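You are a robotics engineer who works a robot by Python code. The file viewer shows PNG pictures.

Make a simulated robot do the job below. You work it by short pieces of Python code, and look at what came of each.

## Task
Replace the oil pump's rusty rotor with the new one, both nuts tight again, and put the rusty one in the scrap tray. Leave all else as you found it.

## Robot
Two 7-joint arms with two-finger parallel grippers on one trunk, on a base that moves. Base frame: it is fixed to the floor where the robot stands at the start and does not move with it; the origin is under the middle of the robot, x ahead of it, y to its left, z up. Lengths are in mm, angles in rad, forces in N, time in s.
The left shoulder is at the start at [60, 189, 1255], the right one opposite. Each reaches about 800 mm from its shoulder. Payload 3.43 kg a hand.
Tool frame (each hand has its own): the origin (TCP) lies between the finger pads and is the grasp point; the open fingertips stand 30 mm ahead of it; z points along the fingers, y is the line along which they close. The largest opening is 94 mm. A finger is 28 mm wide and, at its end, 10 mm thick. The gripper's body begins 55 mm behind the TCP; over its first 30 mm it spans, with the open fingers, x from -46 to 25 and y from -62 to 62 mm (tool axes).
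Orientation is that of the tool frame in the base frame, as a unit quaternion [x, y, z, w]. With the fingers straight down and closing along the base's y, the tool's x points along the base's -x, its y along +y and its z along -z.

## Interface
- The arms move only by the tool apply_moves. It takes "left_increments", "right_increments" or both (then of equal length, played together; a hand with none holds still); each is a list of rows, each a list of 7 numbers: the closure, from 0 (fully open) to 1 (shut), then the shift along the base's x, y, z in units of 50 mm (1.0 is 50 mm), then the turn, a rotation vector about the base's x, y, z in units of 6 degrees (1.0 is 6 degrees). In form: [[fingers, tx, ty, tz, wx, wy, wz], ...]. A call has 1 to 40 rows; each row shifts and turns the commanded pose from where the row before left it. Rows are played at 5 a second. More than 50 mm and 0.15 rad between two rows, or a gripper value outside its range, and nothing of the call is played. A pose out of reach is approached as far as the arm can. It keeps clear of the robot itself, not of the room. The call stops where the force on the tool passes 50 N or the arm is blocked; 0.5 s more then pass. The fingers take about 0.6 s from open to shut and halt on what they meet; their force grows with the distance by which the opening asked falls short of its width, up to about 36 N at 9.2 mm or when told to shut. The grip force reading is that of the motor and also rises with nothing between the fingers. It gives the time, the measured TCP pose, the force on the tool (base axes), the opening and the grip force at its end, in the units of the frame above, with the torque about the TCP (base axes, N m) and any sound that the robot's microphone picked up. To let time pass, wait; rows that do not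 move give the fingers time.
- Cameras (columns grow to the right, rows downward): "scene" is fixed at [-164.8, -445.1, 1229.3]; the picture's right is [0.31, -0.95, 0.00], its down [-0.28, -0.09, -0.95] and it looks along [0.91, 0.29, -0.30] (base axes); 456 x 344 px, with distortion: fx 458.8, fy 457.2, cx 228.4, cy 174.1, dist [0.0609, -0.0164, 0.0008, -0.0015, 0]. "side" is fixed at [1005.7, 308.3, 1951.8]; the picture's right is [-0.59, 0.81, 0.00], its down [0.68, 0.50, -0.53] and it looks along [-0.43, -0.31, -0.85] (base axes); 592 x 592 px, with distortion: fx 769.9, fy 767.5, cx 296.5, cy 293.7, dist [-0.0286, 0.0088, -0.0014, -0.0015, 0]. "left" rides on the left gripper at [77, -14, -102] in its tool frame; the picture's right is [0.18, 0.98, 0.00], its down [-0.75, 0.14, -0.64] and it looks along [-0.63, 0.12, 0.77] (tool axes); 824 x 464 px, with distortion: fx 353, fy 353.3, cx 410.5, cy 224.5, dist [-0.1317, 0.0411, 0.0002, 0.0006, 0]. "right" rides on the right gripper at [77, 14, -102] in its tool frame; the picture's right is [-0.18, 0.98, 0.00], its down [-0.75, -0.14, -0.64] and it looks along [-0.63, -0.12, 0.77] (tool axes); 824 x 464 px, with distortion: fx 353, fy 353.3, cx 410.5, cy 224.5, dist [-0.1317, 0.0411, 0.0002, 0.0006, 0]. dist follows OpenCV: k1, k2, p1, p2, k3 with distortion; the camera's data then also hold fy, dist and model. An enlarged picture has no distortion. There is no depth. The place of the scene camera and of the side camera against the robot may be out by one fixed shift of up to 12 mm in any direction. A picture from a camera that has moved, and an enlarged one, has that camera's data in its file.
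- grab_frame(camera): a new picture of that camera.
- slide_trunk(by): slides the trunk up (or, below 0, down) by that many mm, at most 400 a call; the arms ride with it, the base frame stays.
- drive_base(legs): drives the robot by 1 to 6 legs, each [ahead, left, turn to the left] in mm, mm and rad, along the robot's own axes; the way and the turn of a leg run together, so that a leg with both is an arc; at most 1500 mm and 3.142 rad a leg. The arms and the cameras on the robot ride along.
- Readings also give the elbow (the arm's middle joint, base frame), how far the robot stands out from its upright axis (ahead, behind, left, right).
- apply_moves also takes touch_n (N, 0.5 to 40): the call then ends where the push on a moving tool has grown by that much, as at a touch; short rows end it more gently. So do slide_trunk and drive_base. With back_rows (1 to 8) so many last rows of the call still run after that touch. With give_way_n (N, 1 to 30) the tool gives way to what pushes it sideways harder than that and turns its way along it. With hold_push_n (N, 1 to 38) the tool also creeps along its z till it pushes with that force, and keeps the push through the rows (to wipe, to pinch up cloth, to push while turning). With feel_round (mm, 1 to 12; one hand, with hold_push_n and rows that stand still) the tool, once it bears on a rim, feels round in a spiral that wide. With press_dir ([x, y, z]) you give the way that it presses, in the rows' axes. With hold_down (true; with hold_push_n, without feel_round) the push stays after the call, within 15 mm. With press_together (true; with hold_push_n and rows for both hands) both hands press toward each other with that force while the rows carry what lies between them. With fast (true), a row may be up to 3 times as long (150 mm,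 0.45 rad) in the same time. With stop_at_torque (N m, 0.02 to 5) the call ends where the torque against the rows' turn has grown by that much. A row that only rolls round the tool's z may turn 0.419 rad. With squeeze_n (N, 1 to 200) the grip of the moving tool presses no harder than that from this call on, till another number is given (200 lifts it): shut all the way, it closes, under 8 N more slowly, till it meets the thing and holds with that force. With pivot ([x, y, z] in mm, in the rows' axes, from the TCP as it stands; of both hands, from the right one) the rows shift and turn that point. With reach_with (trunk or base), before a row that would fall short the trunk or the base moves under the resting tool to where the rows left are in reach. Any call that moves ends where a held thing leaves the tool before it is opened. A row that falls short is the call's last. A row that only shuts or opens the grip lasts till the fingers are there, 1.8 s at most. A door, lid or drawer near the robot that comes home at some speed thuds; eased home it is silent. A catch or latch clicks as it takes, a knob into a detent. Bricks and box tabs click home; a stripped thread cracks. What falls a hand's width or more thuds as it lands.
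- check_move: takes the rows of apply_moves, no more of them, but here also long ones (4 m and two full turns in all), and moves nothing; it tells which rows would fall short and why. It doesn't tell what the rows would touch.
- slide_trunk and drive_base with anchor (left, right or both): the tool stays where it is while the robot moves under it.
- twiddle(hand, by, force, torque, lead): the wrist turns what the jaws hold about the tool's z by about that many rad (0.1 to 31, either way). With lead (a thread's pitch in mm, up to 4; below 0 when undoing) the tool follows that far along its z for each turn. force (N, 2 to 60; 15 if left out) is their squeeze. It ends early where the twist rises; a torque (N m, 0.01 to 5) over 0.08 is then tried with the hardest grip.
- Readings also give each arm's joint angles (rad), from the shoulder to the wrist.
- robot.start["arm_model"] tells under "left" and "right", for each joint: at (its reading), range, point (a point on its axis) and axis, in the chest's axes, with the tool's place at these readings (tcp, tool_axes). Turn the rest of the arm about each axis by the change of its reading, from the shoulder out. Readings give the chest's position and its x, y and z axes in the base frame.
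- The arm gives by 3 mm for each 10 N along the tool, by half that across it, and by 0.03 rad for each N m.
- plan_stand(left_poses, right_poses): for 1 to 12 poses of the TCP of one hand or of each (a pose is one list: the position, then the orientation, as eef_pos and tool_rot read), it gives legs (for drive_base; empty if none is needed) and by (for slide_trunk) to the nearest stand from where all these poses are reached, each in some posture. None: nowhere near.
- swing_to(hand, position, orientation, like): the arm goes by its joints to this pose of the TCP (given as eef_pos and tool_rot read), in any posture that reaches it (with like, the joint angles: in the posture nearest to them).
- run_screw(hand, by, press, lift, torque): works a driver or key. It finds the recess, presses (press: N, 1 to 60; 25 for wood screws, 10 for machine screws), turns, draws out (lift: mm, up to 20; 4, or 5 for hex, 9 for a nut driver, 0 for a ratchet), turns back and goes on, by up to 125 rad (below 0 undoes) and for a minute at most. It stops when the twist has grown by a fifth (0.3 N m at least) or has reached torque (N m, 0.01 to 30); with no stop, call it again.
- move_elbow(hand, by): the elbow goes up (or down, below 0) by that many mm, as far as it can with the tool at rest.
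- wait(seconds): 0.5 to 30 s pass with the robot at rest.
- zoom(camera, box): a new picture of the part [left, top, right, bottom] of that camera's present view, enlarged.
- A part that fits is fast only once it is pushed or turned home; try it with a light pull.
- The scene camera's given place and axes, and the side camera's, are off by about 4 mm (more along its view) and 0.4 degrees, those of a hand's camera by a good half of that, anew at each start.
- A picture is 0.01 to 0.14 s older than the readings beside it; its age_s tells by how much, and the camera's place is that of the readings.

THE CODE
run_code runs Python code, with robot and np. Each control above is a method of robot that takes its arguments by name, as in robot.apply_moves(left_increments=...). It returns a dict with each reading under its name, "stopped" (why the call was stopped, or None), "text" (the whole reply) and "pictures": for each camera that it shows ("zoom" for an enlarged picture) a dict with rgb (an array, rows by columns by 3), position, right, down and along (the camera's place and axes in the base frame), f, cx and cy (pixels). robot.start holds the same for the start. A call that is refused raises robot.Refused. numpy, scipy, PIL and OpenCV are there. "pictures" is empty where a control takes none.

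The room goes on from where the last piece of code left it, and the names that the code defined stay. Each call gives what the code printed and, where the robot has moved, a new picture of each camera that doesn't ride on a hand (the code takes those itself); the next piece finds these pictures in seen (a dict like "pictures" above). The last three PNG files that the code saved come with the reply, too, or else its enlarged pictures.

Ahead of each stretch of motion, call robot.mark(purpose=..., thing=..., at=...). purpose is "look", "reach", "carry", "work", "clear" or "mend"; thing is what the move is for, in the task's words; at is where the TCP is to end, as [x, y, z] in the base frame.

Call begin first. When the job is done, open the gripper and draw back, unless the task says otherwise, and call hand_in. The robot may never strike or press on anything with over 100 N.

Request:
begin()

```text
The code runs in /workdir/runs/start0.
t: 0.0
left_eef_pos: [390.8, 139.6, 1112.1]
left_tool_rot: [0.0, 1.0, -0.001, -0.001]
left_ft_force: [-0.3, 0.3, -0.5]
left_wrist_torque: [0.01, -0.01, 0.04]
left_opening: 93.9
left_grasp_force: 0.0
left_joint angles: [-0.148, 0.239, 0.333, 1.977, 0.0, 0.592, 0.148]
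left_elbow: [210.7, 163.0, 1523.0]
right_eef_pos: [327.4, -126.6, 1106.2]
right_tool_rot: [0.0, 1.0, 0.0, -0.001]
right_ft_force: [-0.3, 0.4, -0.3]
right_wrist_torque: [0.01, -0.01, 0.01]
right_opening: 94.0
right_grasp_force: 0.0
right_joint angles: [-0.232, 0.161, 0.272, 2.257, 0.0, 0.452, 0.232]
right_elbow: [178.7, -160.1, 1540.5]
trunk travel left (down, up): [-827.0, 163.0]
robot x, y, heading: [1.1, -2.4, 0.002]
stands out: [437.0, 230.0, 263.0, 268.0]
chest position: [0.4, 0.2, 1253.9]
chest axes: [[1.0, 0.0, -0.0012], [0.0, 1.0, 0.0], [0.0012, 0.0, 1.0]]
at 0 s; pictures: scene, side
```

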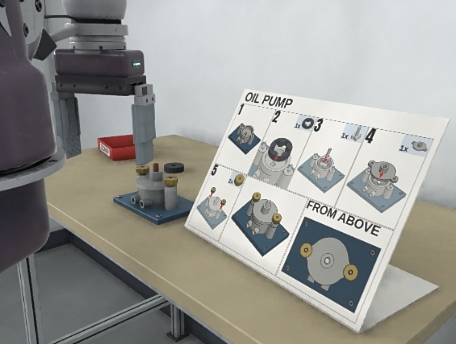

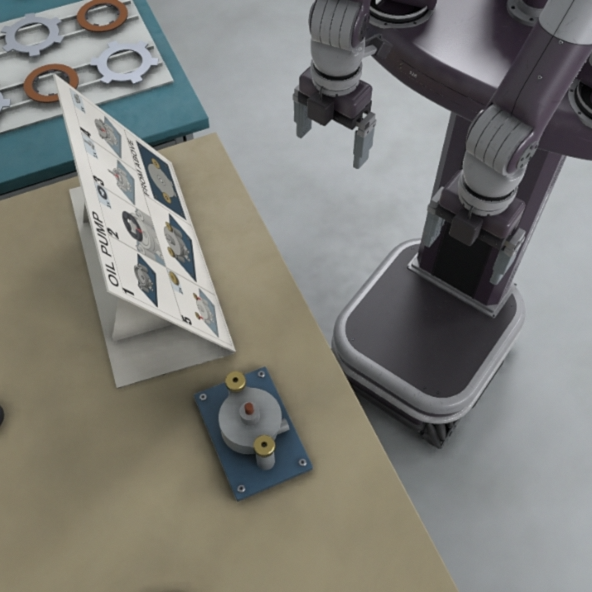

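```python
from PIL import Image
import cv2
def save(p,name):
    Image.fromarray(p['rgb']).save(name)
r=robot.zoom(camera='scene',box=[180,80,456,340]); z=r['pictures']['zoom']; print(z['rgb'].shape, {k:v for k,v in z.items() if k!='rgb'}); save(z,'a.png')
r=robot.zoom(camera='scene',box=[90,120,210,230]); save(r['pictures']['zoom'],'b.png')
r=robot.zoom(camera='side',box=[180,355,330,505]); save(r['pictures']['zoom'],'c.png')
print(robot.start.keys()); print(robot.start['arm_model'])
```

```text
(347, 456, 3) {'position': array([-164.8, -445.1, 1229.3]), 'right': array([ 0.3081, -0.9514,  0.    ]), 'down': array([-0.2821, -0.0914, -0.955 ]), 'along': array([ 0.9086,  0.2942, -0.2966]), 'f': 614.2, 'cx': 150.2, 'cy': 125.9, 'age_s': 0.112}
dict_keys(['stopped', 'text', 't', 'left_eef_pos', 'left_tool_rot', 'left_ft_force', 'left_wrist_torque', 'left_opening', 'left_grasp_force', 'left_joint angles', 'left_elbow', 'right_eef_pos', 'right_tool_rot', 'right_ft_force', 'right_wrist_torque', 'right_opening', 'right_grasp_force', 'right_joint angles', 'right_elbow', 'trunk travel left (down, up)', 'robot x, y, heading', 'stands out', 'chest position', 'chest axes', 'pictures', 'arm_model'])
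{'left': {'at': [-0.14905, 0.23894, 0.33336, 1.97781, -0.00017, 0.59132, 0.14905], 'range': [[-2.25147, 2.25147], [-0.31416, 2.70526], [-0.45379, 1.65806], [0.03491, 2.56563], [-2.86234, 2.86234], [-2.00713, 0.95993], [-3.00197, 3.00197]], 'point': [[58.6, 188.8, -99.5], [58.5, 188.8, 0.5], [95.5, 183.2, 154.8], [209.2, 166.1, 269.6], [285.5, 154.7, 217.2], [387.1, 139.4, 64.6], [387.2, 139.4, -5.4]], 'axis': [[-0.0012, 0.0, 1.0], [0.1485, 0.9889, 0.0002], [0.1485, 0.9889, 0.0002], [0.1485, 0.9889, 0.0002], [-0.5523, 0.0828, 0.8295], [0.1486, 0.9889, 0.0003], [-0.0013, -0.0001, 1.0]], 'slides': [False, False, False, False, False, False, False], 'tcp': [387.3, 139.5, -140.4], 'tool_axes': [[-1.0, 0.0, -0.0013], [0.0, 1.0, 0.0001], [0.0013, 0.0001, -1.0]]}, 'right': {'at': [-0.2323, 0.16109, 0.2721, 2.25654, -0.00017, 0.45221, 0.23248], 'range': [[-2.25147, 2.25147], [-0.31416, 2.70526], [-0.45379, 1.65806], [0.03491, 2.56563], [-2.86234, 2.86234], [-2.00713, 0.95993], [-3.00197, 3.00197]], 'point': [[58.6, -188.9, -99.5], [58.5, -188.9, 0.5], [83.1, -183.0, 157.2], [178.4, -160.4, 286.9], [245.7, -144.5, 224.2], [324.0, -126.0, 58.9], [324.1, -126.0, -11.1]], 'axis': [[0.0012, 0.0, -1.0], [-0.2302, 0.9731, -0.0002], [-0.2302, 0.9731, -0.0002], [-0.2302, 0.9731, -0.0002], [0.4262, 0.1006, -0.899], [-0.2304, 0.9731, -0.0003], [0.0011, -0.0001, -1.0]], 'slides': [False, False, False, False, False, False, False], 'tcp': [324.3, -126.1, -146.1], 'tool_axes': [[-1.0, -0.0001, -0.0011], [-0.0001, 1.0, -0.0001], [0.0011, -0.0001, -1.0]]}}
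at 0 s; pictures: a.png, b.png, c.png
```

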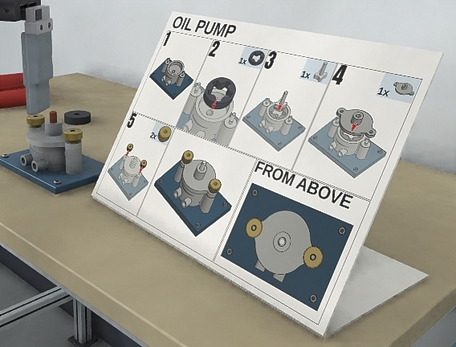

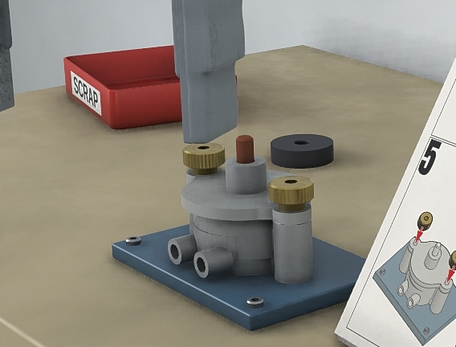

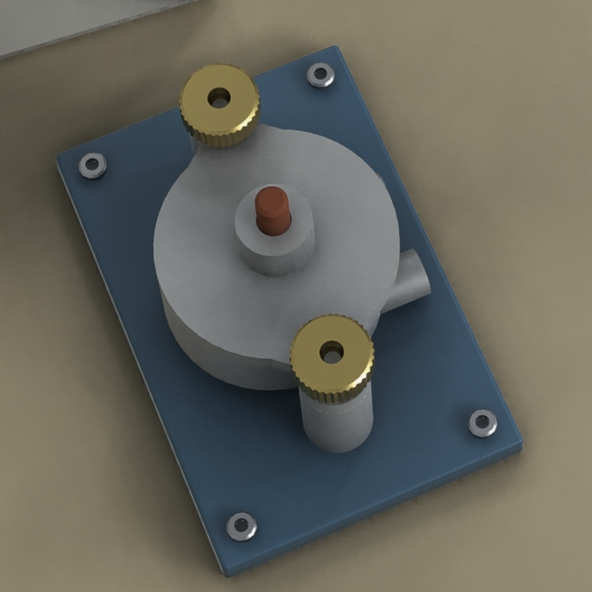

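```python
def zs(cam,box,name,scale=2):
    r=robot.zoom(camera=cam,box=box); z=r['pictures']['zoom']
    im=Image.fromarray(z['rgb']); 
    if scale!=1: im=im.resize((int(im.width*scale),int(im.height*scale)),Image.LANCZOS)
    im.save(name); return z
z=zs('scene',[215,100,325,190],'a.png')
z=zs('scene',[290,110,440,215],'b.png')
z=zs('scene',[185,160,310,265],'c.png')
```

```text
at 0 s; pictures: a.png, b.png, c.png
```

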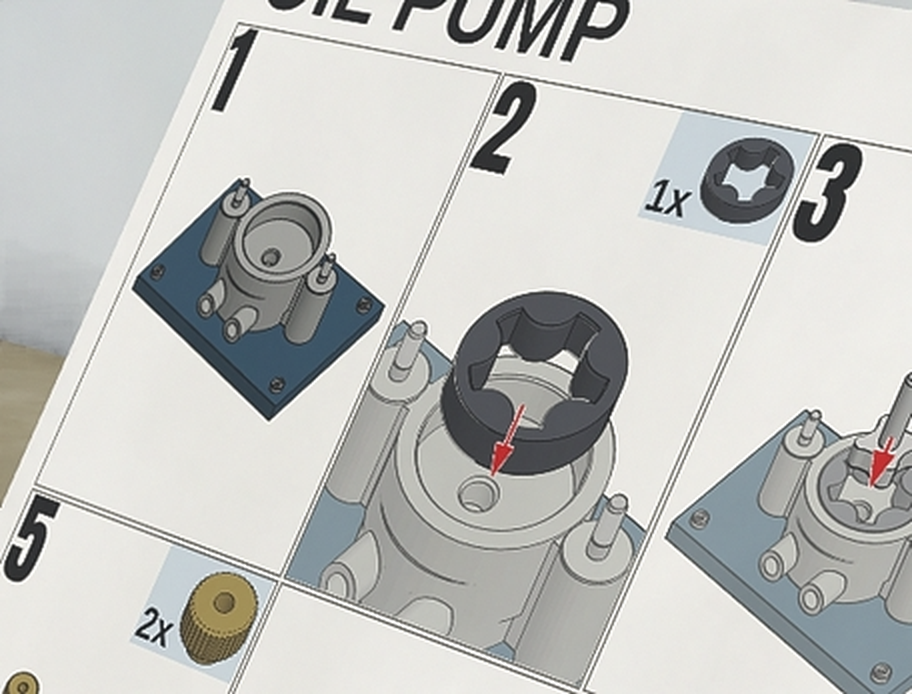

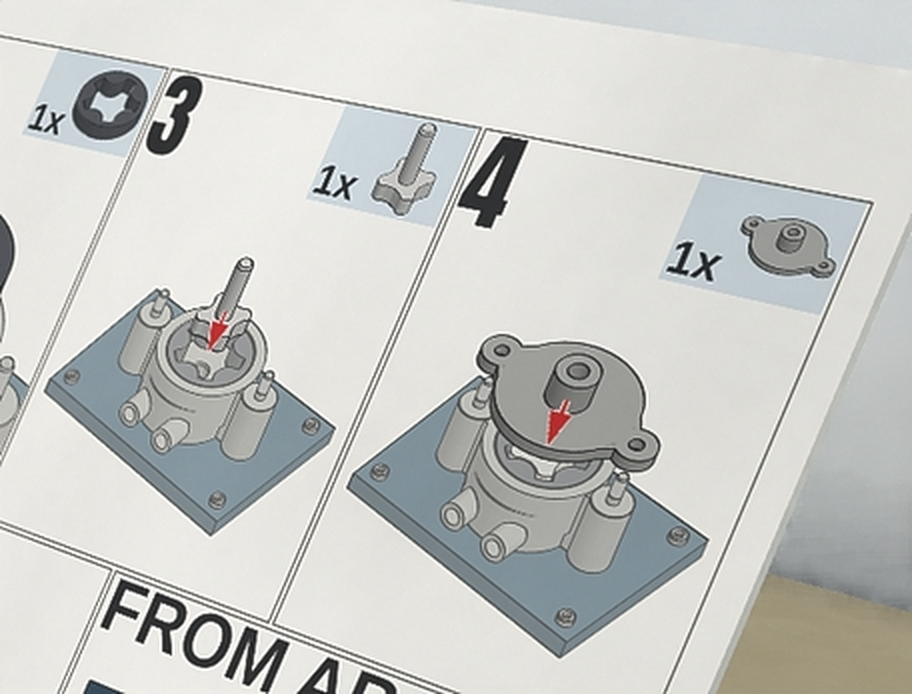

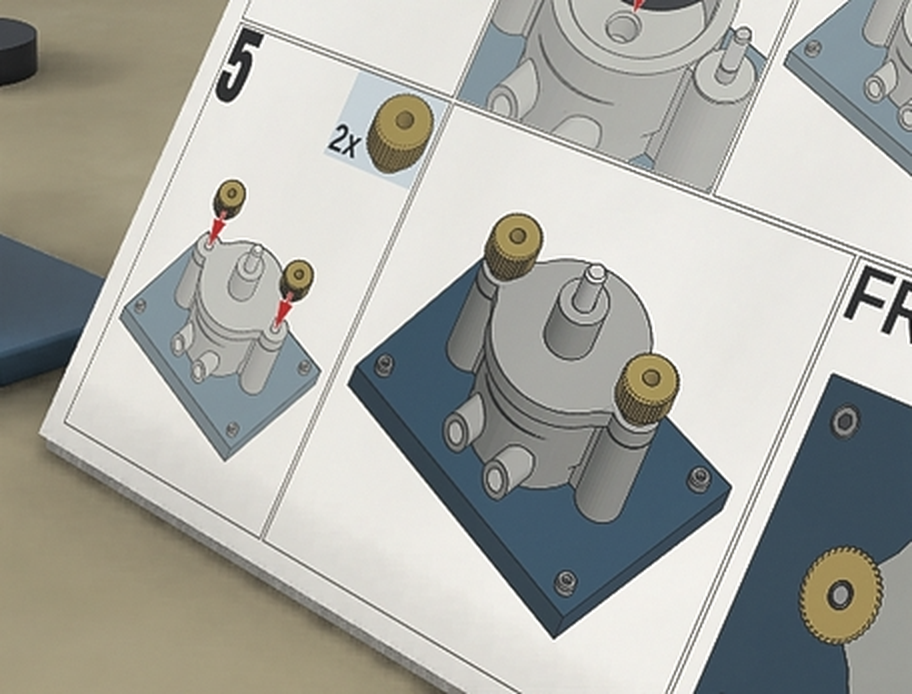

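```python
L0=robot.grab_frame(camera='left')['pictures']['left']; save(L0,'a.png')
R0=robot.grab_frame(camera='right')['pictures']['right']; save(R0,'b.png')
print({k:v for k,v in L0.items() if k!='rgb'})
z=zs('side',[0,350,120,592],'c.png',1)
```

```text
{'position': array([ 311.9,  125.8, 1215.5]), 'right': array([-1.846e-01,  9.828e-01,  7.000e-04]), 'down': array([0.7541, 0.1411, 0.6414]), 'along': array([ 0.6303,  0.119 , -0.7672]), 'f': 353.0, 'cx': 410.5, 'cy': 224.5, 'fy': 353.3, 'dist': array([-0.1317,  0.0411,  0.0002,  0.0006,  0.    ]), 'model': 'radial', 'age_s': 0.024}
at 0 s; pictures: a.png, b.png, c.png
```

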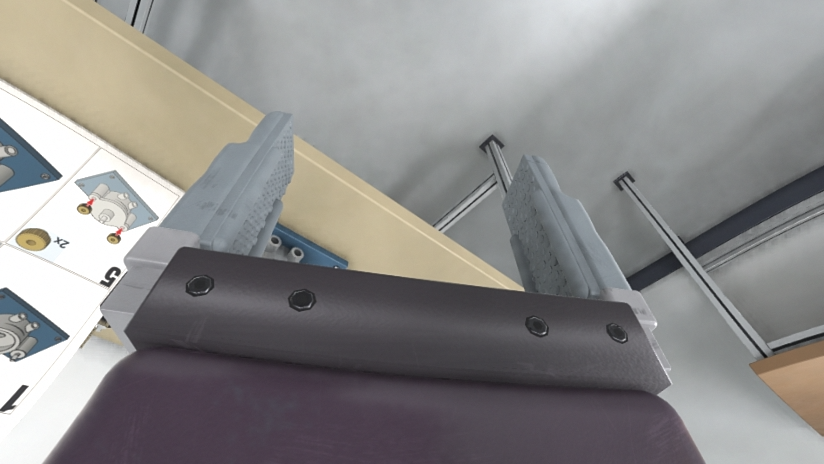

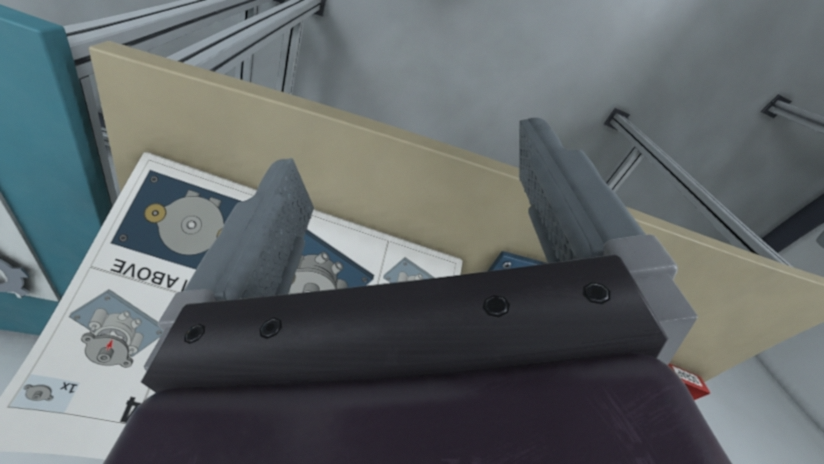

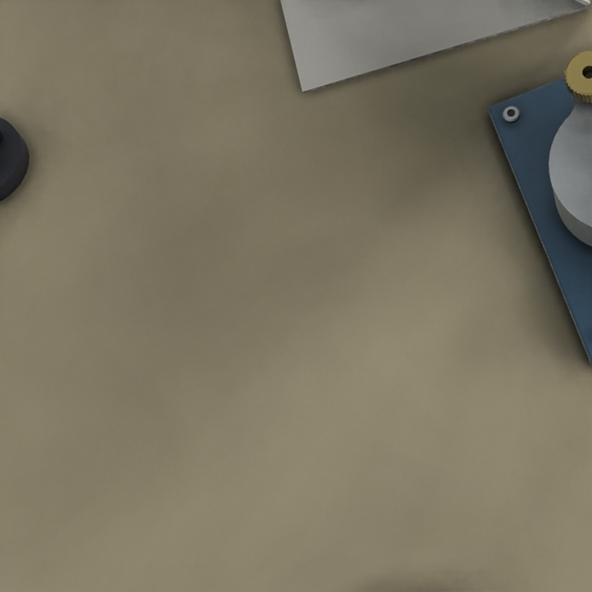

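```python
z=zs('scene',[90,120,190,190],'a.png')
z=zs('scene',[125,140,200,200],'b.png')
z=zs('right',[620,280,824,464],'c.png',1)
```

```text
at 0 s; pictures: a.png, b.png, c.png
```

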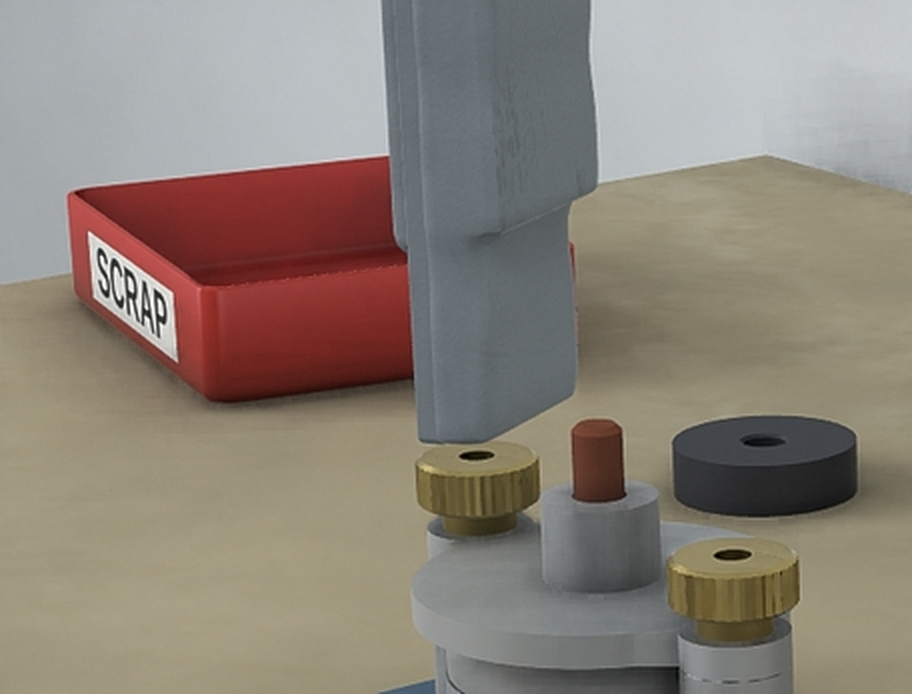

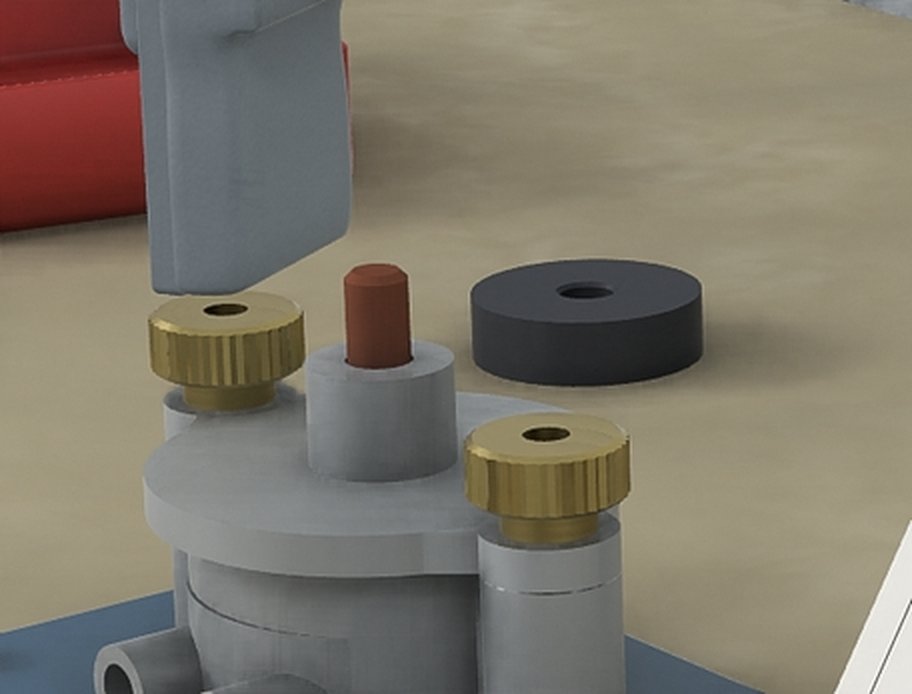

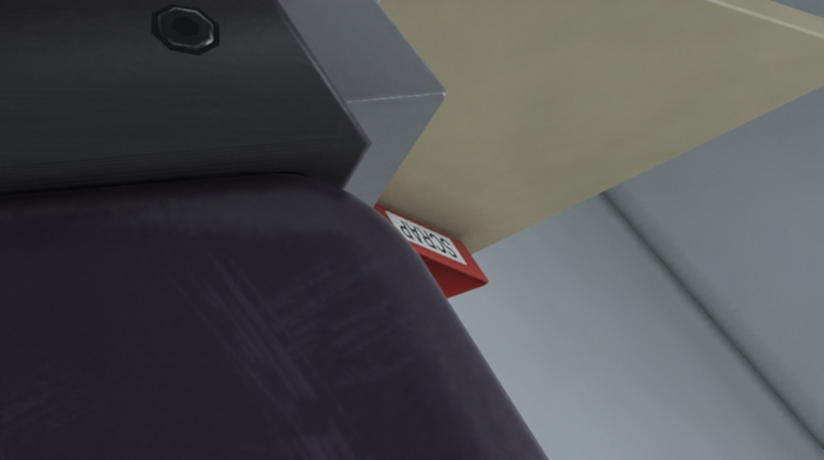

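```python
def ray(p,u,v):
    if 'dist' in p and p.get('dist') is not None:
        K=np.array([[p['f'],0,p['cx']],[0,p.get('fy',p['f']),p['cy']],[0,0,1.]])
        xy=cv2.undistortPointsIter(np.array([[[u,v]]],float),K,np.array(p['dist'],float),None,None,(3,100,1e-9))[0,0]
    else:
        xy=np.array([(u-p['cx'])/p['f'],(v-p['cy'])/p['f']])
    d=xy[0]*np.array(p['right'])+xy[1]*np.array(p['down'])+np.array(p['along'])
    return np.array(p['position'],float),d/np.linalg.norm(d)
def proj(p,X):
    X=np.atleast_2d(np.array(X,float))-np.array(p['position'])
    c=np.stack([X@np.array(p['right']),X@np.array(p['down']),X@np.array(p['along'])],1)
    if 'dist' in p and p.get('dist') is not None:
        K=np.array([[p['f'],0,p['cx']],[0,p.get('fy',p['f']),p['cy']],[0,0,1.]])
        return cv2.projectPoints(c,np.zeros(3),np.zeros(3),K,np.array(p['dist'],float))[0][:,0,:].squeeze()
    return np.stack([p['cx']+p['f']*c[:,0]/c[:,2],p['cy']+p['f']*c[:,1]/c[:,2]],1).squeeze()
def tri(*rays):
    A=np.zeros((3,3));b=np.zeros(3)
    for o,d in rays:
        M=np.eye(3)-np.outer(d,d);A+=M;b+=M@o
    X=np.linalg.solve(A,b)
    return X,[round(float(np.linalg.norm(np.cross(X-o,d))),2) for o,d in rays]
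def onz(p,u,v,z):
    o,d=ray(p,u,v);return o+d*(z-o[2])/d[2]
np.set_printoptions(precision=2,suppress=True)
sc1=robot.zoom(camera='scene',box=[90,120,210,230])['pictures']['zoom']
sc2=robot.zoom(camera='scene',box=[125,140,200,200])['pictures']['zoom']
sd1=robot.zoom(camera='side',box=[180,355,330,505])['pictures']['zoom']
def h(u,v): return ((u+.5)/2-.5,(v+.5)/2-.5)
for n,a,b in [('nutA(far,+y)',h(226,310),(332,352)),('nutB',h(546,434),(219,97)),('shaft',h(377,271),(271,201))]:
    print(n,tri(ray(sc2,*a),ray(sd1,*b)))
for n,a,b in [('screw1',(133,239),(483,422)),('screw2',(255,300),(321,74)),('corner',(250,317),(337,45))]:
    print(n,tri(ray(sc1,*a),ray(sd1,*b)))
```

```text
nutA(far,+y) (array([721.71,  44.72, 937.91]), [0.53, 0.53])
nutB (array([667.86, -49.09, 938.08]), [0.89, 0.89])
shaft (array([695.23,  -2.19, 957.17]), [0.56, 0.56])
screw1 (array([692.01,  89.61, 873.26]), [0.54, 0.54])
screw2 (array([614.61, -45.79, 873.43]), [0.81, 0.81])
corner (array([598.82, -49.96, 868.53]), [0.96, 0.96])
at 0 s; pictures: 014_zoom.png, 015_zoom.png, 016_zoom.png
```

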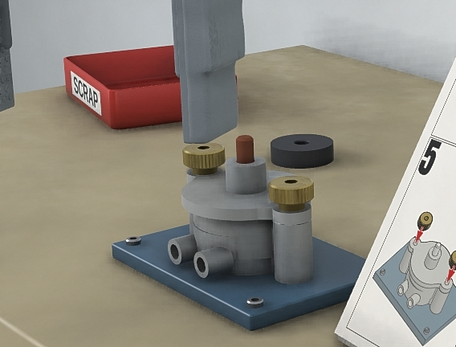

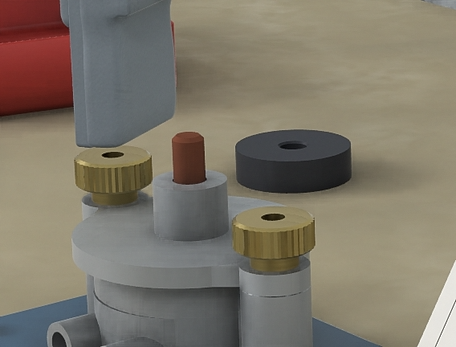

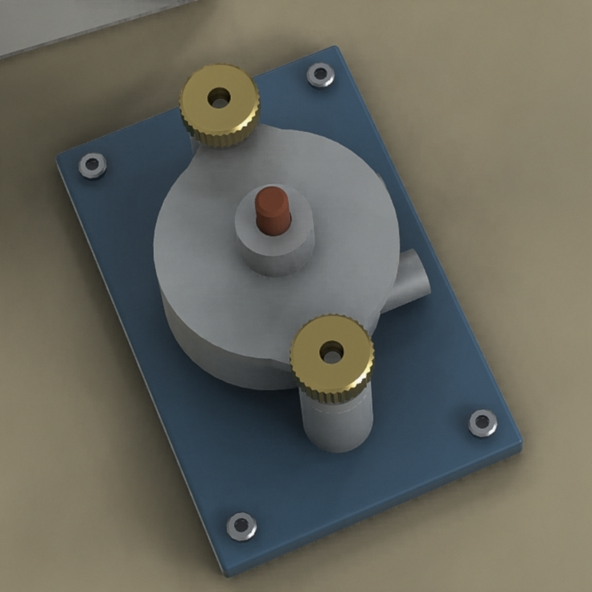

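```python
S=robot.start['pictures']['scene'];D=robot.start['pictures']['side']
ZT=858
print('table edge',onz(D,216,133,ZT),onz(D,457,590,ZT),onz(D,0,198,ZT))
print('card',onz(D,235,350,ZT),onz(D,117,387,ZT),onz(D,70,190,ZT),onz(D,170,163,ZT))
print('card top',tri(ray(D,108,291),ray(S,245,90)),tri(ray(D,55,77),ray(S,449,119)))
print('card low',tri(ray(D,235,350),ray(S,185,227)))
print('stand',onz(sc2,*h(587,291),ZT+16),onz(sc2,*h(587,385),ZT), onz(D,4,415,ZT+16))
print('tray',onz(sc1,112,128,ZT),onz(sc1,67,98,ZT),onz(sc1,238,115,ZT),'table far corner',onz(sc1,303,45,ZT),onz(sc1,15,91,ZT))
print('hidden behind finger', onz(sc1,210,138,ZT),onz(sc1,210,120,ZT))
z=zs('side',[100,500,260,592],'a.png',1)
z=zs('side',[0,150,160,450],'b.png',1)
z=zs('side',[0,0,220,220],'c.png',1)
```

```text
table edge [ 253.88 -436.73  858.  ] [710.62 361.98 858.  ] [ 610.65 -651.6   858.  ]
card [ 600.89 -111.51  858.  ] [ 760.85 -218.7   858.  ] [ 521.64 -561.96  858.  ] [ 363.99 -457.5   858.  ]
card top (array([ 726.87, -193.18, 1118.99]), [2.03, 2.03]) (array([ 490.37, -534.16, 1119.82]), [0.65, 0.65])
card low (array([ 601.65, -108.73,  861.65]), [1.47, 1.47])
stand [957.15  77.44 874.  ] [933.91  67.51 858.  ] [ 899.89 -316.1   874.  ]
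tray [996.76 294.67 858.  ] [1083.98  400.95  858.  ] [1077.33  201.6   858.  ] table far corner [1394.91  275.13  858.  ] [1092.88  469.9   858.  ]
hidden behind finger [994.42 188.76 858.  ] [1051.88  219.07  858.  ]
at 0 s; pictures: a.png, b.png, c.png
```

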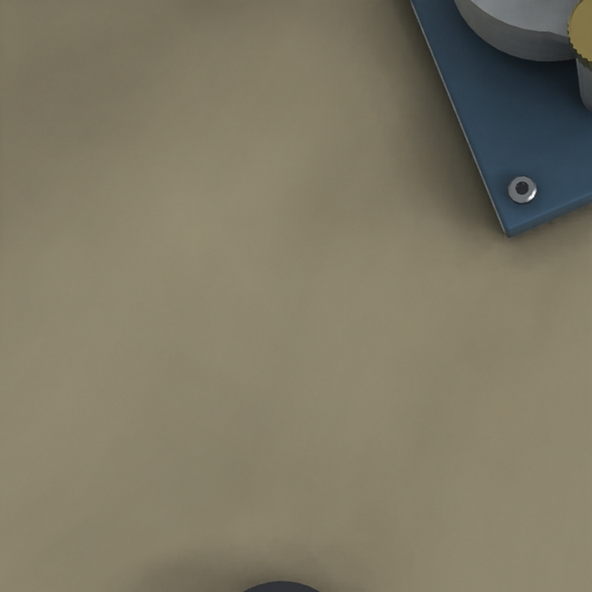

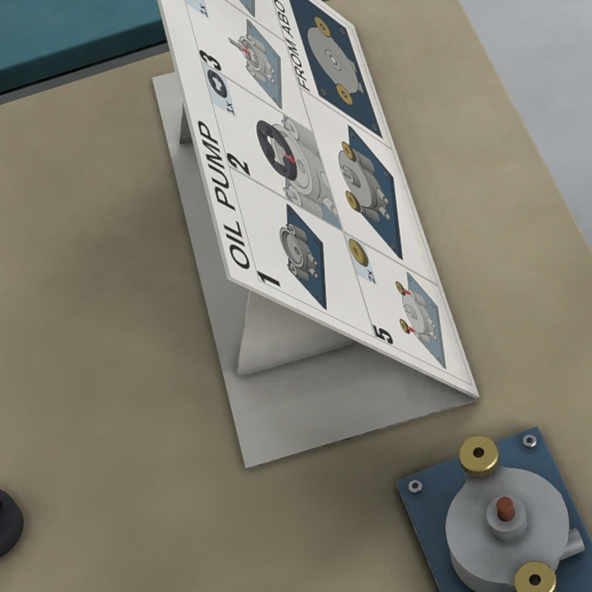

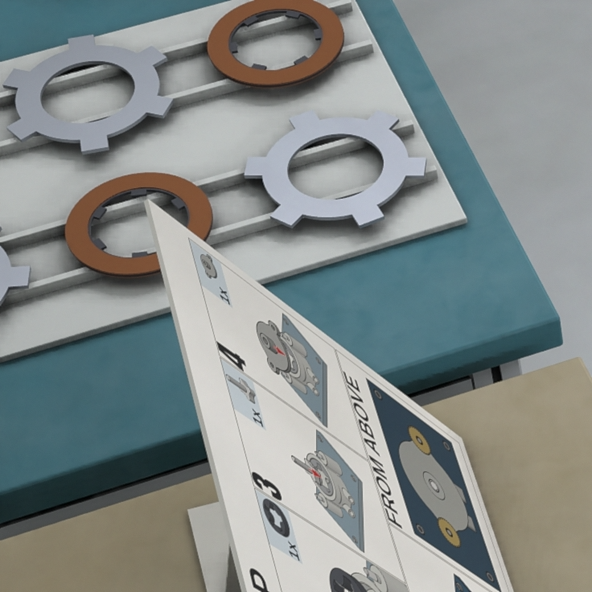

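```python
z=zs('side',[0,365,99,464],'a.png',1); print({k:v for k,v in z.items() if k!='rgb'})
try:
    z2=zs('side',[-60,365,39,464],'b.png',1); print({k:v for k,v in z2.items() if k!='rgb'})
except Exception as e: print(e)
z=zs('left',[0,250,200,464],'c.png',1)
print(proj(L0,[920,-335,880]),proj(R0,[920,-335,880]),proj(S,[920,-335,880]))
```

```text
{'position': array([1005.7,  308.3, 1951.8]), 'right': array([-0.59,  0.81,  0.  ]), 'down': array([ 0.68,  0.5 , -0.53]), 'along': array([-0.43, -0.31, -0.85]), 'f': 4549.6, 'cx': 1759.7, 'cy': -423.8, 'age_s': 0.117}
-60 is not a number from 0 to 592
[101.67 322.15] [363.65 383.13] [322.42 181.26]
at 0 s; pictures: a.png, c.png
```

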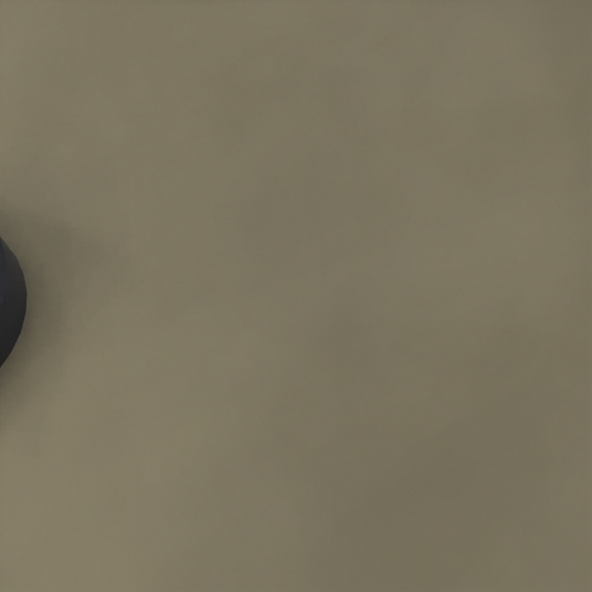

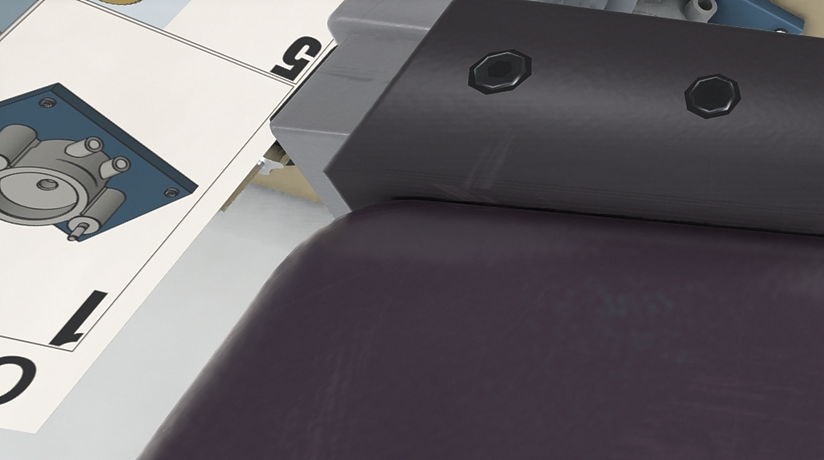

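```python
z=zs('left',[70,305,140,345],'a.png',1); print({k:v for k,v in z.items() if k!='rgb'})
print(proj(z,[920,-335,880]))
for Q in ([0,1,0,0],):
    for P in ([721,45,940],[668,-49,940],[920,-335,930],[1080,300,950]):
        print(P,robot.plan_stand(left_poses=[P+Q])['text'],'|',robot.plan_stand(right_poses=[P+Q])['text'])
```

```text
{'position': array([ 311.9,  125.8, 1215.5]), 'right': array([-0.18,  0.98,  0.  ]), 'down': array([0.75, 0.14, 0.64]), 'along': array([ 0.63,  0.12, -0.77]), 'f': 3349.9, 'cx': 3605.5, 'cy': -819.3, 'age_s': 0.024}
[372.71 200.57]
[721, 45, 940] legs: [[225.0, 0.0, 0.0]]
by: 0.0 | legs: [[225.0, 75.0, 0.0]]
by: 0.0
[668, -49, 940] legs: [[225.0, 0.0, 0.0]]
by: 0.0 | legs: [[150.0, 75.0, 0.0]]
by: 0.0
[920, -335, 930] legs: [[450.0, -150.0, 0.0], [0.0, 0.0, -0.524]]
by: 0.0 | legs: [[450.0, 0.0, 0.0]]
by: 0.0
[1080, 300, 950] legs: [[525.0, 75.0, 0.0], [0.0, 0.0, -0.262]]
by: 0.0 | legs: [[600.0, 300.0, 0.0]]
by: 0.0
at 0 s; pictures: scene, side, a.png
```

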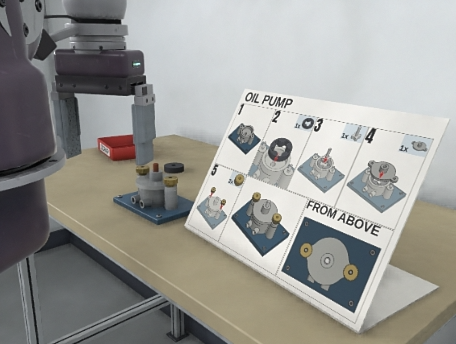

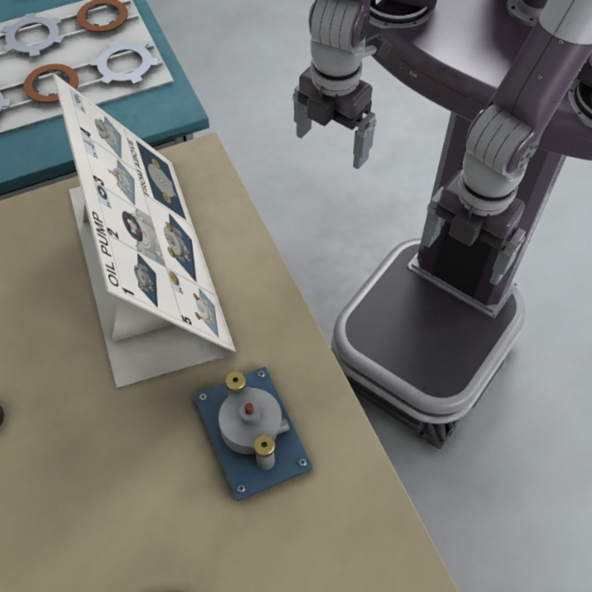

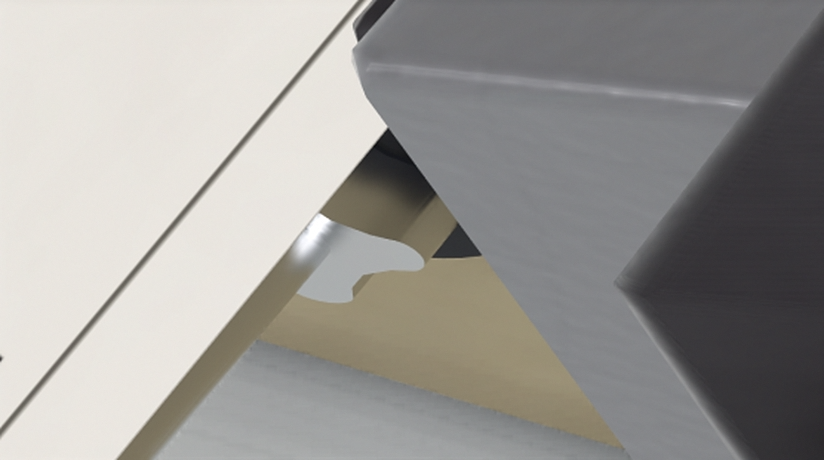

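```python
TH=np.radians(-30)
e1=np.array([np.cos(TH),np.sin(TH),0]);e2=np.array([-np.sin(TH),np.cos(TH),0])
def uv(X): X=np.array(X,float); return np.array([X@e1,X@e2,X[2]])
def W(u,v,z): return u*e1+v*e2+np.array([0,0,z])
for zz in (150,200,250,300): print(zz,onz(D,410,265,zz),onz(D,495,316,zz),onz(D,335,335,zz),onz(D,440,422,zz))
print('feet L',uv(onz(L0,490,142,0)),uv(onz(L0,622,178,0)))
print('feet R',uv(onz(R0,614,117,0)),uv(onz(R0,775,105,0)),uv(onz(R0,318,5,0)))
print('table corners',uv(onz(R0,90,48,ZT)),uv(onz(sc1,303,45,ZT)),uv(onz(sc1,15,91,ZT)))
z=zs('scene',[0,170,230,344],'a.png')
z=zs('side',[300,0,592,460],'b.png',1.5)
z=zs('right',[0,0,420,240],'c.png',1)
```

```text
150 [-165.76 -154.8   150.  ] [-160.13  120.42  150.  ] [ 145.5  -196.58  150.  ] [194.5  157.98 150.  ]
200 [-133.25 -141.95  200.  ] [-127.78  125.63  200.  ] [ 169.37 -182.57  200.  ] [217.01 162.15 200.  ]
250 [-100.74 -129.1   250.  ] [-95.42 130.85 250.  ] [ 193.24 -168.56  250.  ] [239.52 166.32 250.  ]
300 [ -68.24 -116.25  300.  ] [-63.07 136.06 300.  ] [ 217.11 -154.55  300.  ] [262.03 170.49 300.  ]
feet L [471.5  890.86   0.  ] [ 202.52 1438.64    0.  ]
feet R [485.89 903.88   0.  ] [ 212.84 1468.22    0.  ] [ 499.07 -193.01    0.  ]
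table corners [ 442.54 -248.95  858.  ] [1070.46  935.72  858.  ] [711.51 953.38 858.  ]
at 0 s; pictures: a.png, b.png, c.png
```

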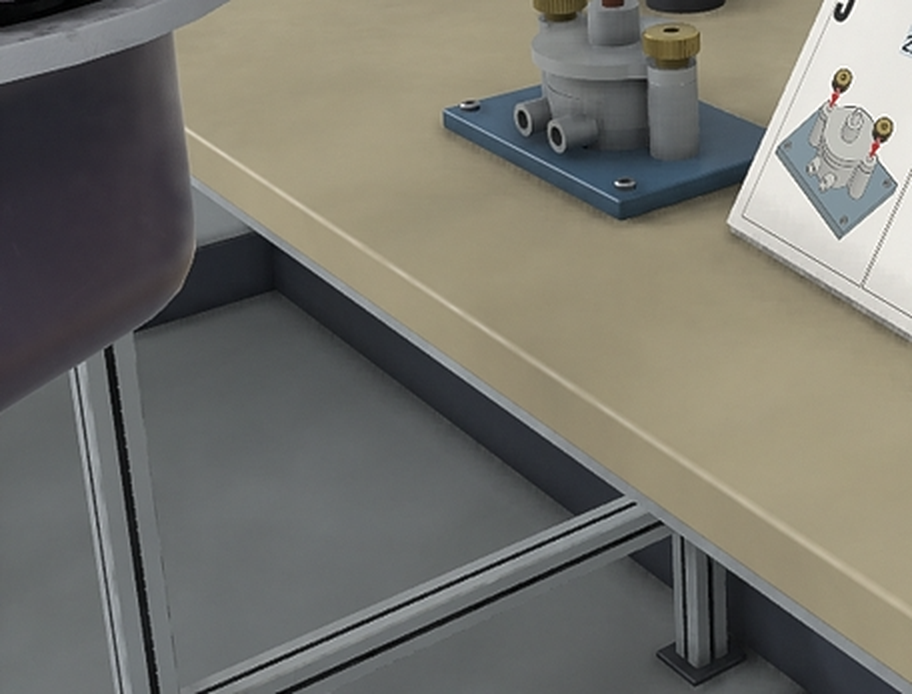

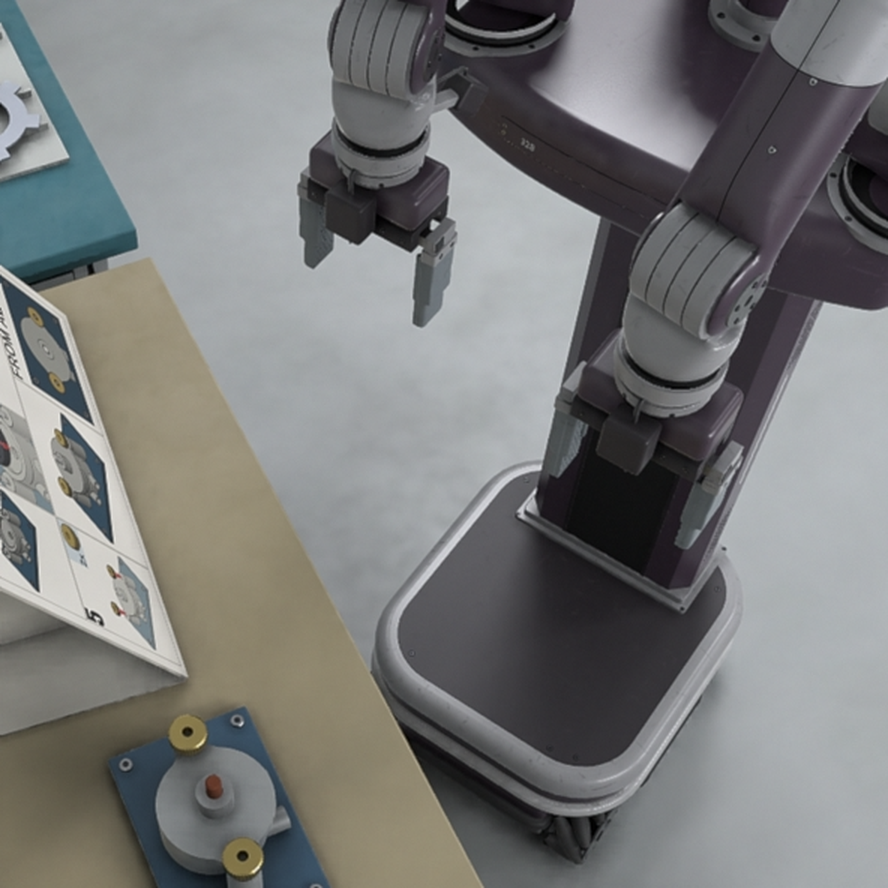

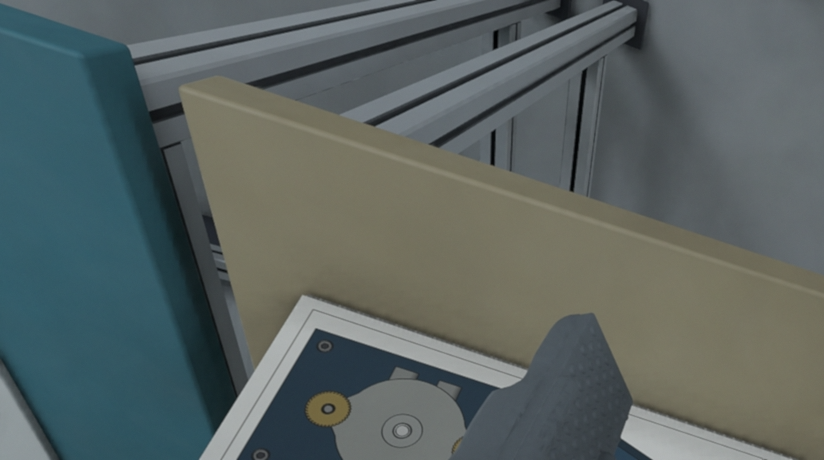

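```python
from scipy.spatial.transform import Rotation as Rot
z=robot.zoom(camera='side',box=[300,0,592,460])['pictures']['zoom']
for zz in (1130,1150): print('chest top edge',[onz(z,u/1.5,v/1.5,zz) for u,v in [(480,88),(560,140),(650,178)]])
for zz in (1040,1070): print('chest low edge',[onz(z,u/1.5,v/1.5,zz) for u,v in [(470,130),(560,190),(640,230)]])
zl=robot.zoom(camera='left',box=[70,305,140,345])['pictures']['zoom']
for zz in (885,890,895): print('new rotor',onz(zl,312,232,zz),uv(onz(zl,312,232,zz)))
zz_=robot.zoom(camera='side',box=[0,365,99,464])['pictures']['zoom']
print([onz(zz_,u,v,866) for u,v in [(0,236),(27,297),(0,368)]])
def Rdown(yaw):  # fingers down; yaw (deg) about base z from the start orientation
    return Rot.from_euler('z',yaw,degrees=True)*Rot.from_quat([0,1,0,0])
st=robot.start
def chk(hand,poses,base,head,st=st):
    Rb=Rot.from_euler('z',head,degrees=True)
    p=np.array(st[hand+'_eef_pos']);R=Rot.from_quat(st[hand+'_tool_rot']);rows=[]
    for P,Rr in poses:
        P2=Rb.inv().apply(np.array(P)-base);R2=Rb.inv()*Rr
        rows.append([0.5,*((P2-p)/50),*((R2*R.inv()).as_rotvec(degrees=True)/6)]);p=P2;R=R2
    return robot.check_move(**{hand+'_increments':[[float(x) for x in r] for r in rows]})['text']
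for (bu,bv,phi) in [(284,347,20),(300,320,15),(270,300,25)]:
    base=W(bu,bv,0);head=-30+phi
    print('---',bu,bv,phi,base)
    print('R',chk('right',[(W(800,260,1180),Rdown(-30)),(W(968,170,1000),Rdown(-30)),(W(968,170,925),Rdown(-30)),(W(968,170,1000),Rdown(-30))],base,head))
    print('R2',chk('right',[(W(603,346,1020),Rdown(-30)),(W(603,346,945),Rdown(-30)),(W(603,346,945),Rdown(-75)),(W(603,346,945),Rdown(15))],base,head))
    print('L',chk('left',[(W(603,400,1020),Rdown(-30)),(W(603,400,955),Rdown(-30)),(W(785,790,1000),Rdown(-30)),(W(785,790,930),Rdown(-30))],base,head))
```

```text
chest top edge [array([ 132.4 , -153.74, 1130.  ]), array([ 146.37,  -68.52, 1130.  ]), array([ 141.4 ,   10.94, 1130.  ])]
chest top edge [array([ 153.65, -142.49, 1150.  ]), array([ 167.29,  -59.35, 1150.  ]), array([ 162.43,   18.18, 1150.  ])]
chest low edge [array([  88.95, -181.44, 1040.  ]), array([ 106.  ,  -77.41, 1040.  ]), array([ 106.72,    2.25, 1040.  ])]
chest low edge [array([ 119.11, -165.33, 1070.  ]), array([ 135.6 ,  -64.72, 1070.  ]), array([ 136.3 ,   12.32, 1070.  ])]
new rotor [ 923.47 -342.58  885.  ] [971.04 165.05 885.  ]
new rotor [ 914.22 -335.49  890.  ] [959.48 166.56 890.  ]
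new rotor [ 904.96 -328.41  895.  ] [947.93 168.07 895.  ]
[array([ 891.03, -339.23,  866.  ]), array([ 898.48, -320.89,  866.  ]), array([ 915.79, -311.84,  866.  ])]
--- 284 347 20 [419.45 158.51   0.  ]
R right hand would fall short: row 2, 4 (row 2: joint 6 at its end (1 is at the shoulder); short by 12.0 mm and 0.0 rad; the last pose is in reach with the trunk moved by 50.0 mm; with reach_with the robot looks for a place from which the rows are in reach)
R2 every row is in reach
L left hand would fall short: row 1, 2, 3 (row 1: the arm would meet the other arm; short by 35.0 mm and 0.052 rad; another posture of the arm reaches the last pose; with reach_with the robot looks for a place from which the rows are in reach)
--- 300 320 15 [419.81 127.13   0.  ]
R right hand would fall short: row 2, 4 (row 2: joint 6 at its end (1 is at the shoulder); short by 10.0 mm and 0.0 rad; the last pose is in reach with the trunk moved by 50.0 mm; with reach_with the robot looks for a place from which the rows are in reach)
R2 every row is in reach
L every row is in reach
--- 270 300 25 [383.83 124.81   0.  ]
R right hand would fall short: row 2, 4 (row 2: joint 6 at its end (1 is at the shoulder); short by 17.0 mm and 0.0 rad; the last pose is in reach with the trunk moved by 50.0 mm; with reach_with the robot looks for a place from which the rows are in reach)
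R2 every row is in reach
L left hand would fall short: row 1, 2, 3, 4 (row 1: the arm would meet the other arm; short by 26.0 mm and 0.052 rad; no clear posture reaches the last pose from here; it does with the base 100.0 mm ahead and 0.0 to the left; it does with the tool turned by [0.175, -0.489, 0.0] rad about the base axes; with reach_with the robot looks for a place from which the rows are in reach)
at 0 s; pictures: scene, side, 035_zoom.png, 036_zoom.png, 037_zoom.png
```

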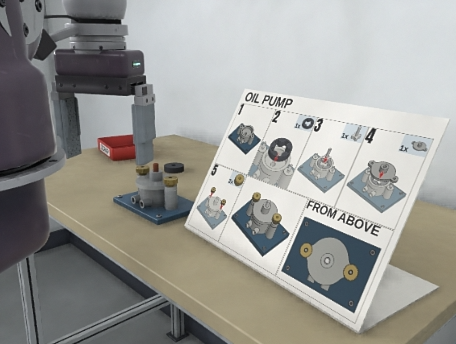

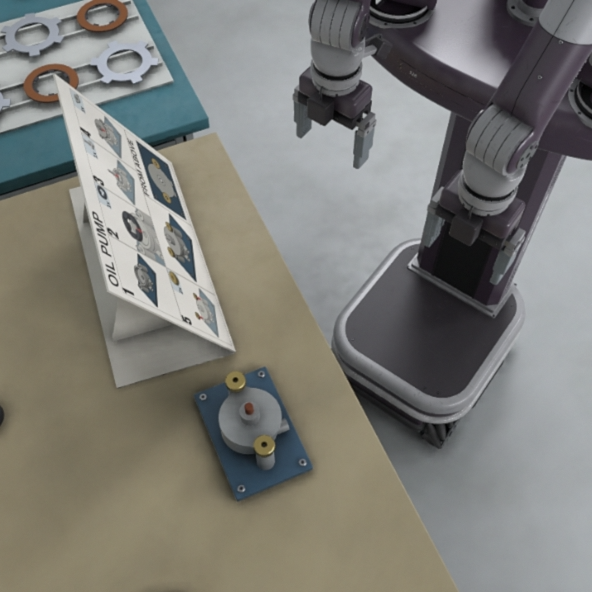

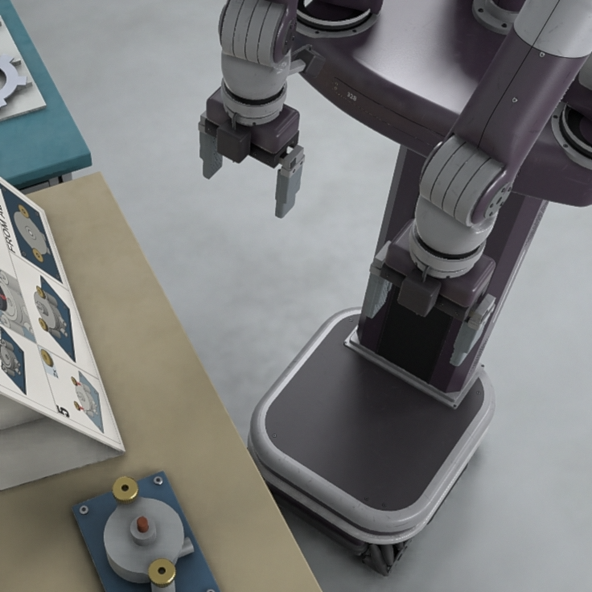

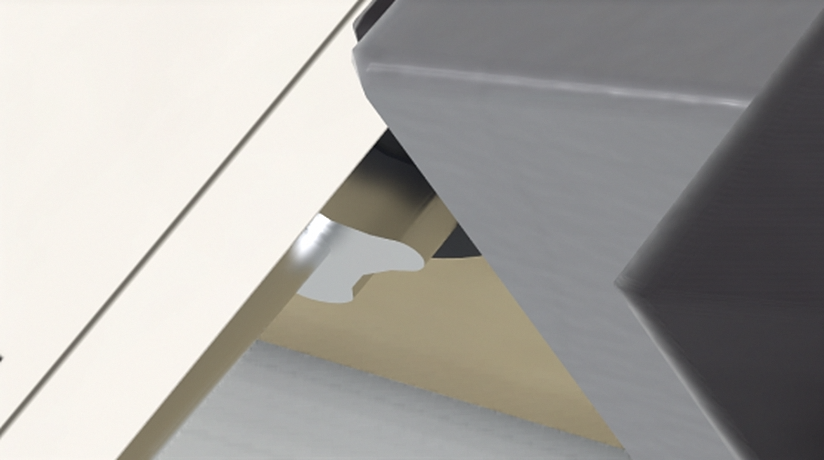

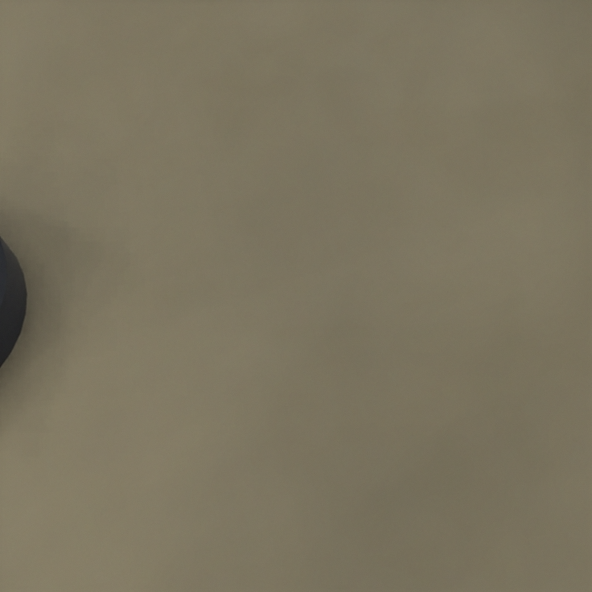

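```python
for (bu,bv,phi,dz) in [(310,305,15,50),(315,315,12,50),(305,297,15,50)]:
    base=W(bu,bv,dz);head=-30+phi
    print('---',bu,bv,phi,base)
    print('R',chk('right',[(W(760,280,1150),Rdown(-30)),(W(870,260,1080),Rdown(-30)),(W(962,167,1000),Rdown(-30)),(W(962,167,920),Rdown(-30)),(W(975,167,915),Rdown(-30))],base,head))
    print('R2',chk('right',[(W(603,346,1020),Rdown(-30)),(W(603,346,945),Rdown(-30)),(W(603,346,945),Rdown(-75)),(W(603,346,945),Rdown(15)),(W(603,292,1030),Rdown(15)),(W(603,292,1030),Rdown(-30)),(W(603,292,1030),Rdown(-75))],base,head))
    print('L',chk('left',[(W(603,400,1020),Rdown(-30)),(W(603,400,955),Rdown(-30)),(W(785,790,1000),Rdown(-30)),(W(785,790,920),Rdown(-30)),(W(730,450,885),Rdown(-30)),(W(603,500,885),Rdown(-30))],base,head))
```

```text
--- 310 305 15 [420.97 109.14  50.  ]
R every row is in reach
R2 every row is in reach
L every row is in reach
--- 315 315 12 [430.3 115.3  50. ]
R every row is in reach
R2 every row is in reach
L every row is in reach
--- 305 297 15 [412.64 104.71  50.  ]
R every row is in reach
R2 every row is in reach
L every row is in reach
at 0 s; pictures: scene, side
```

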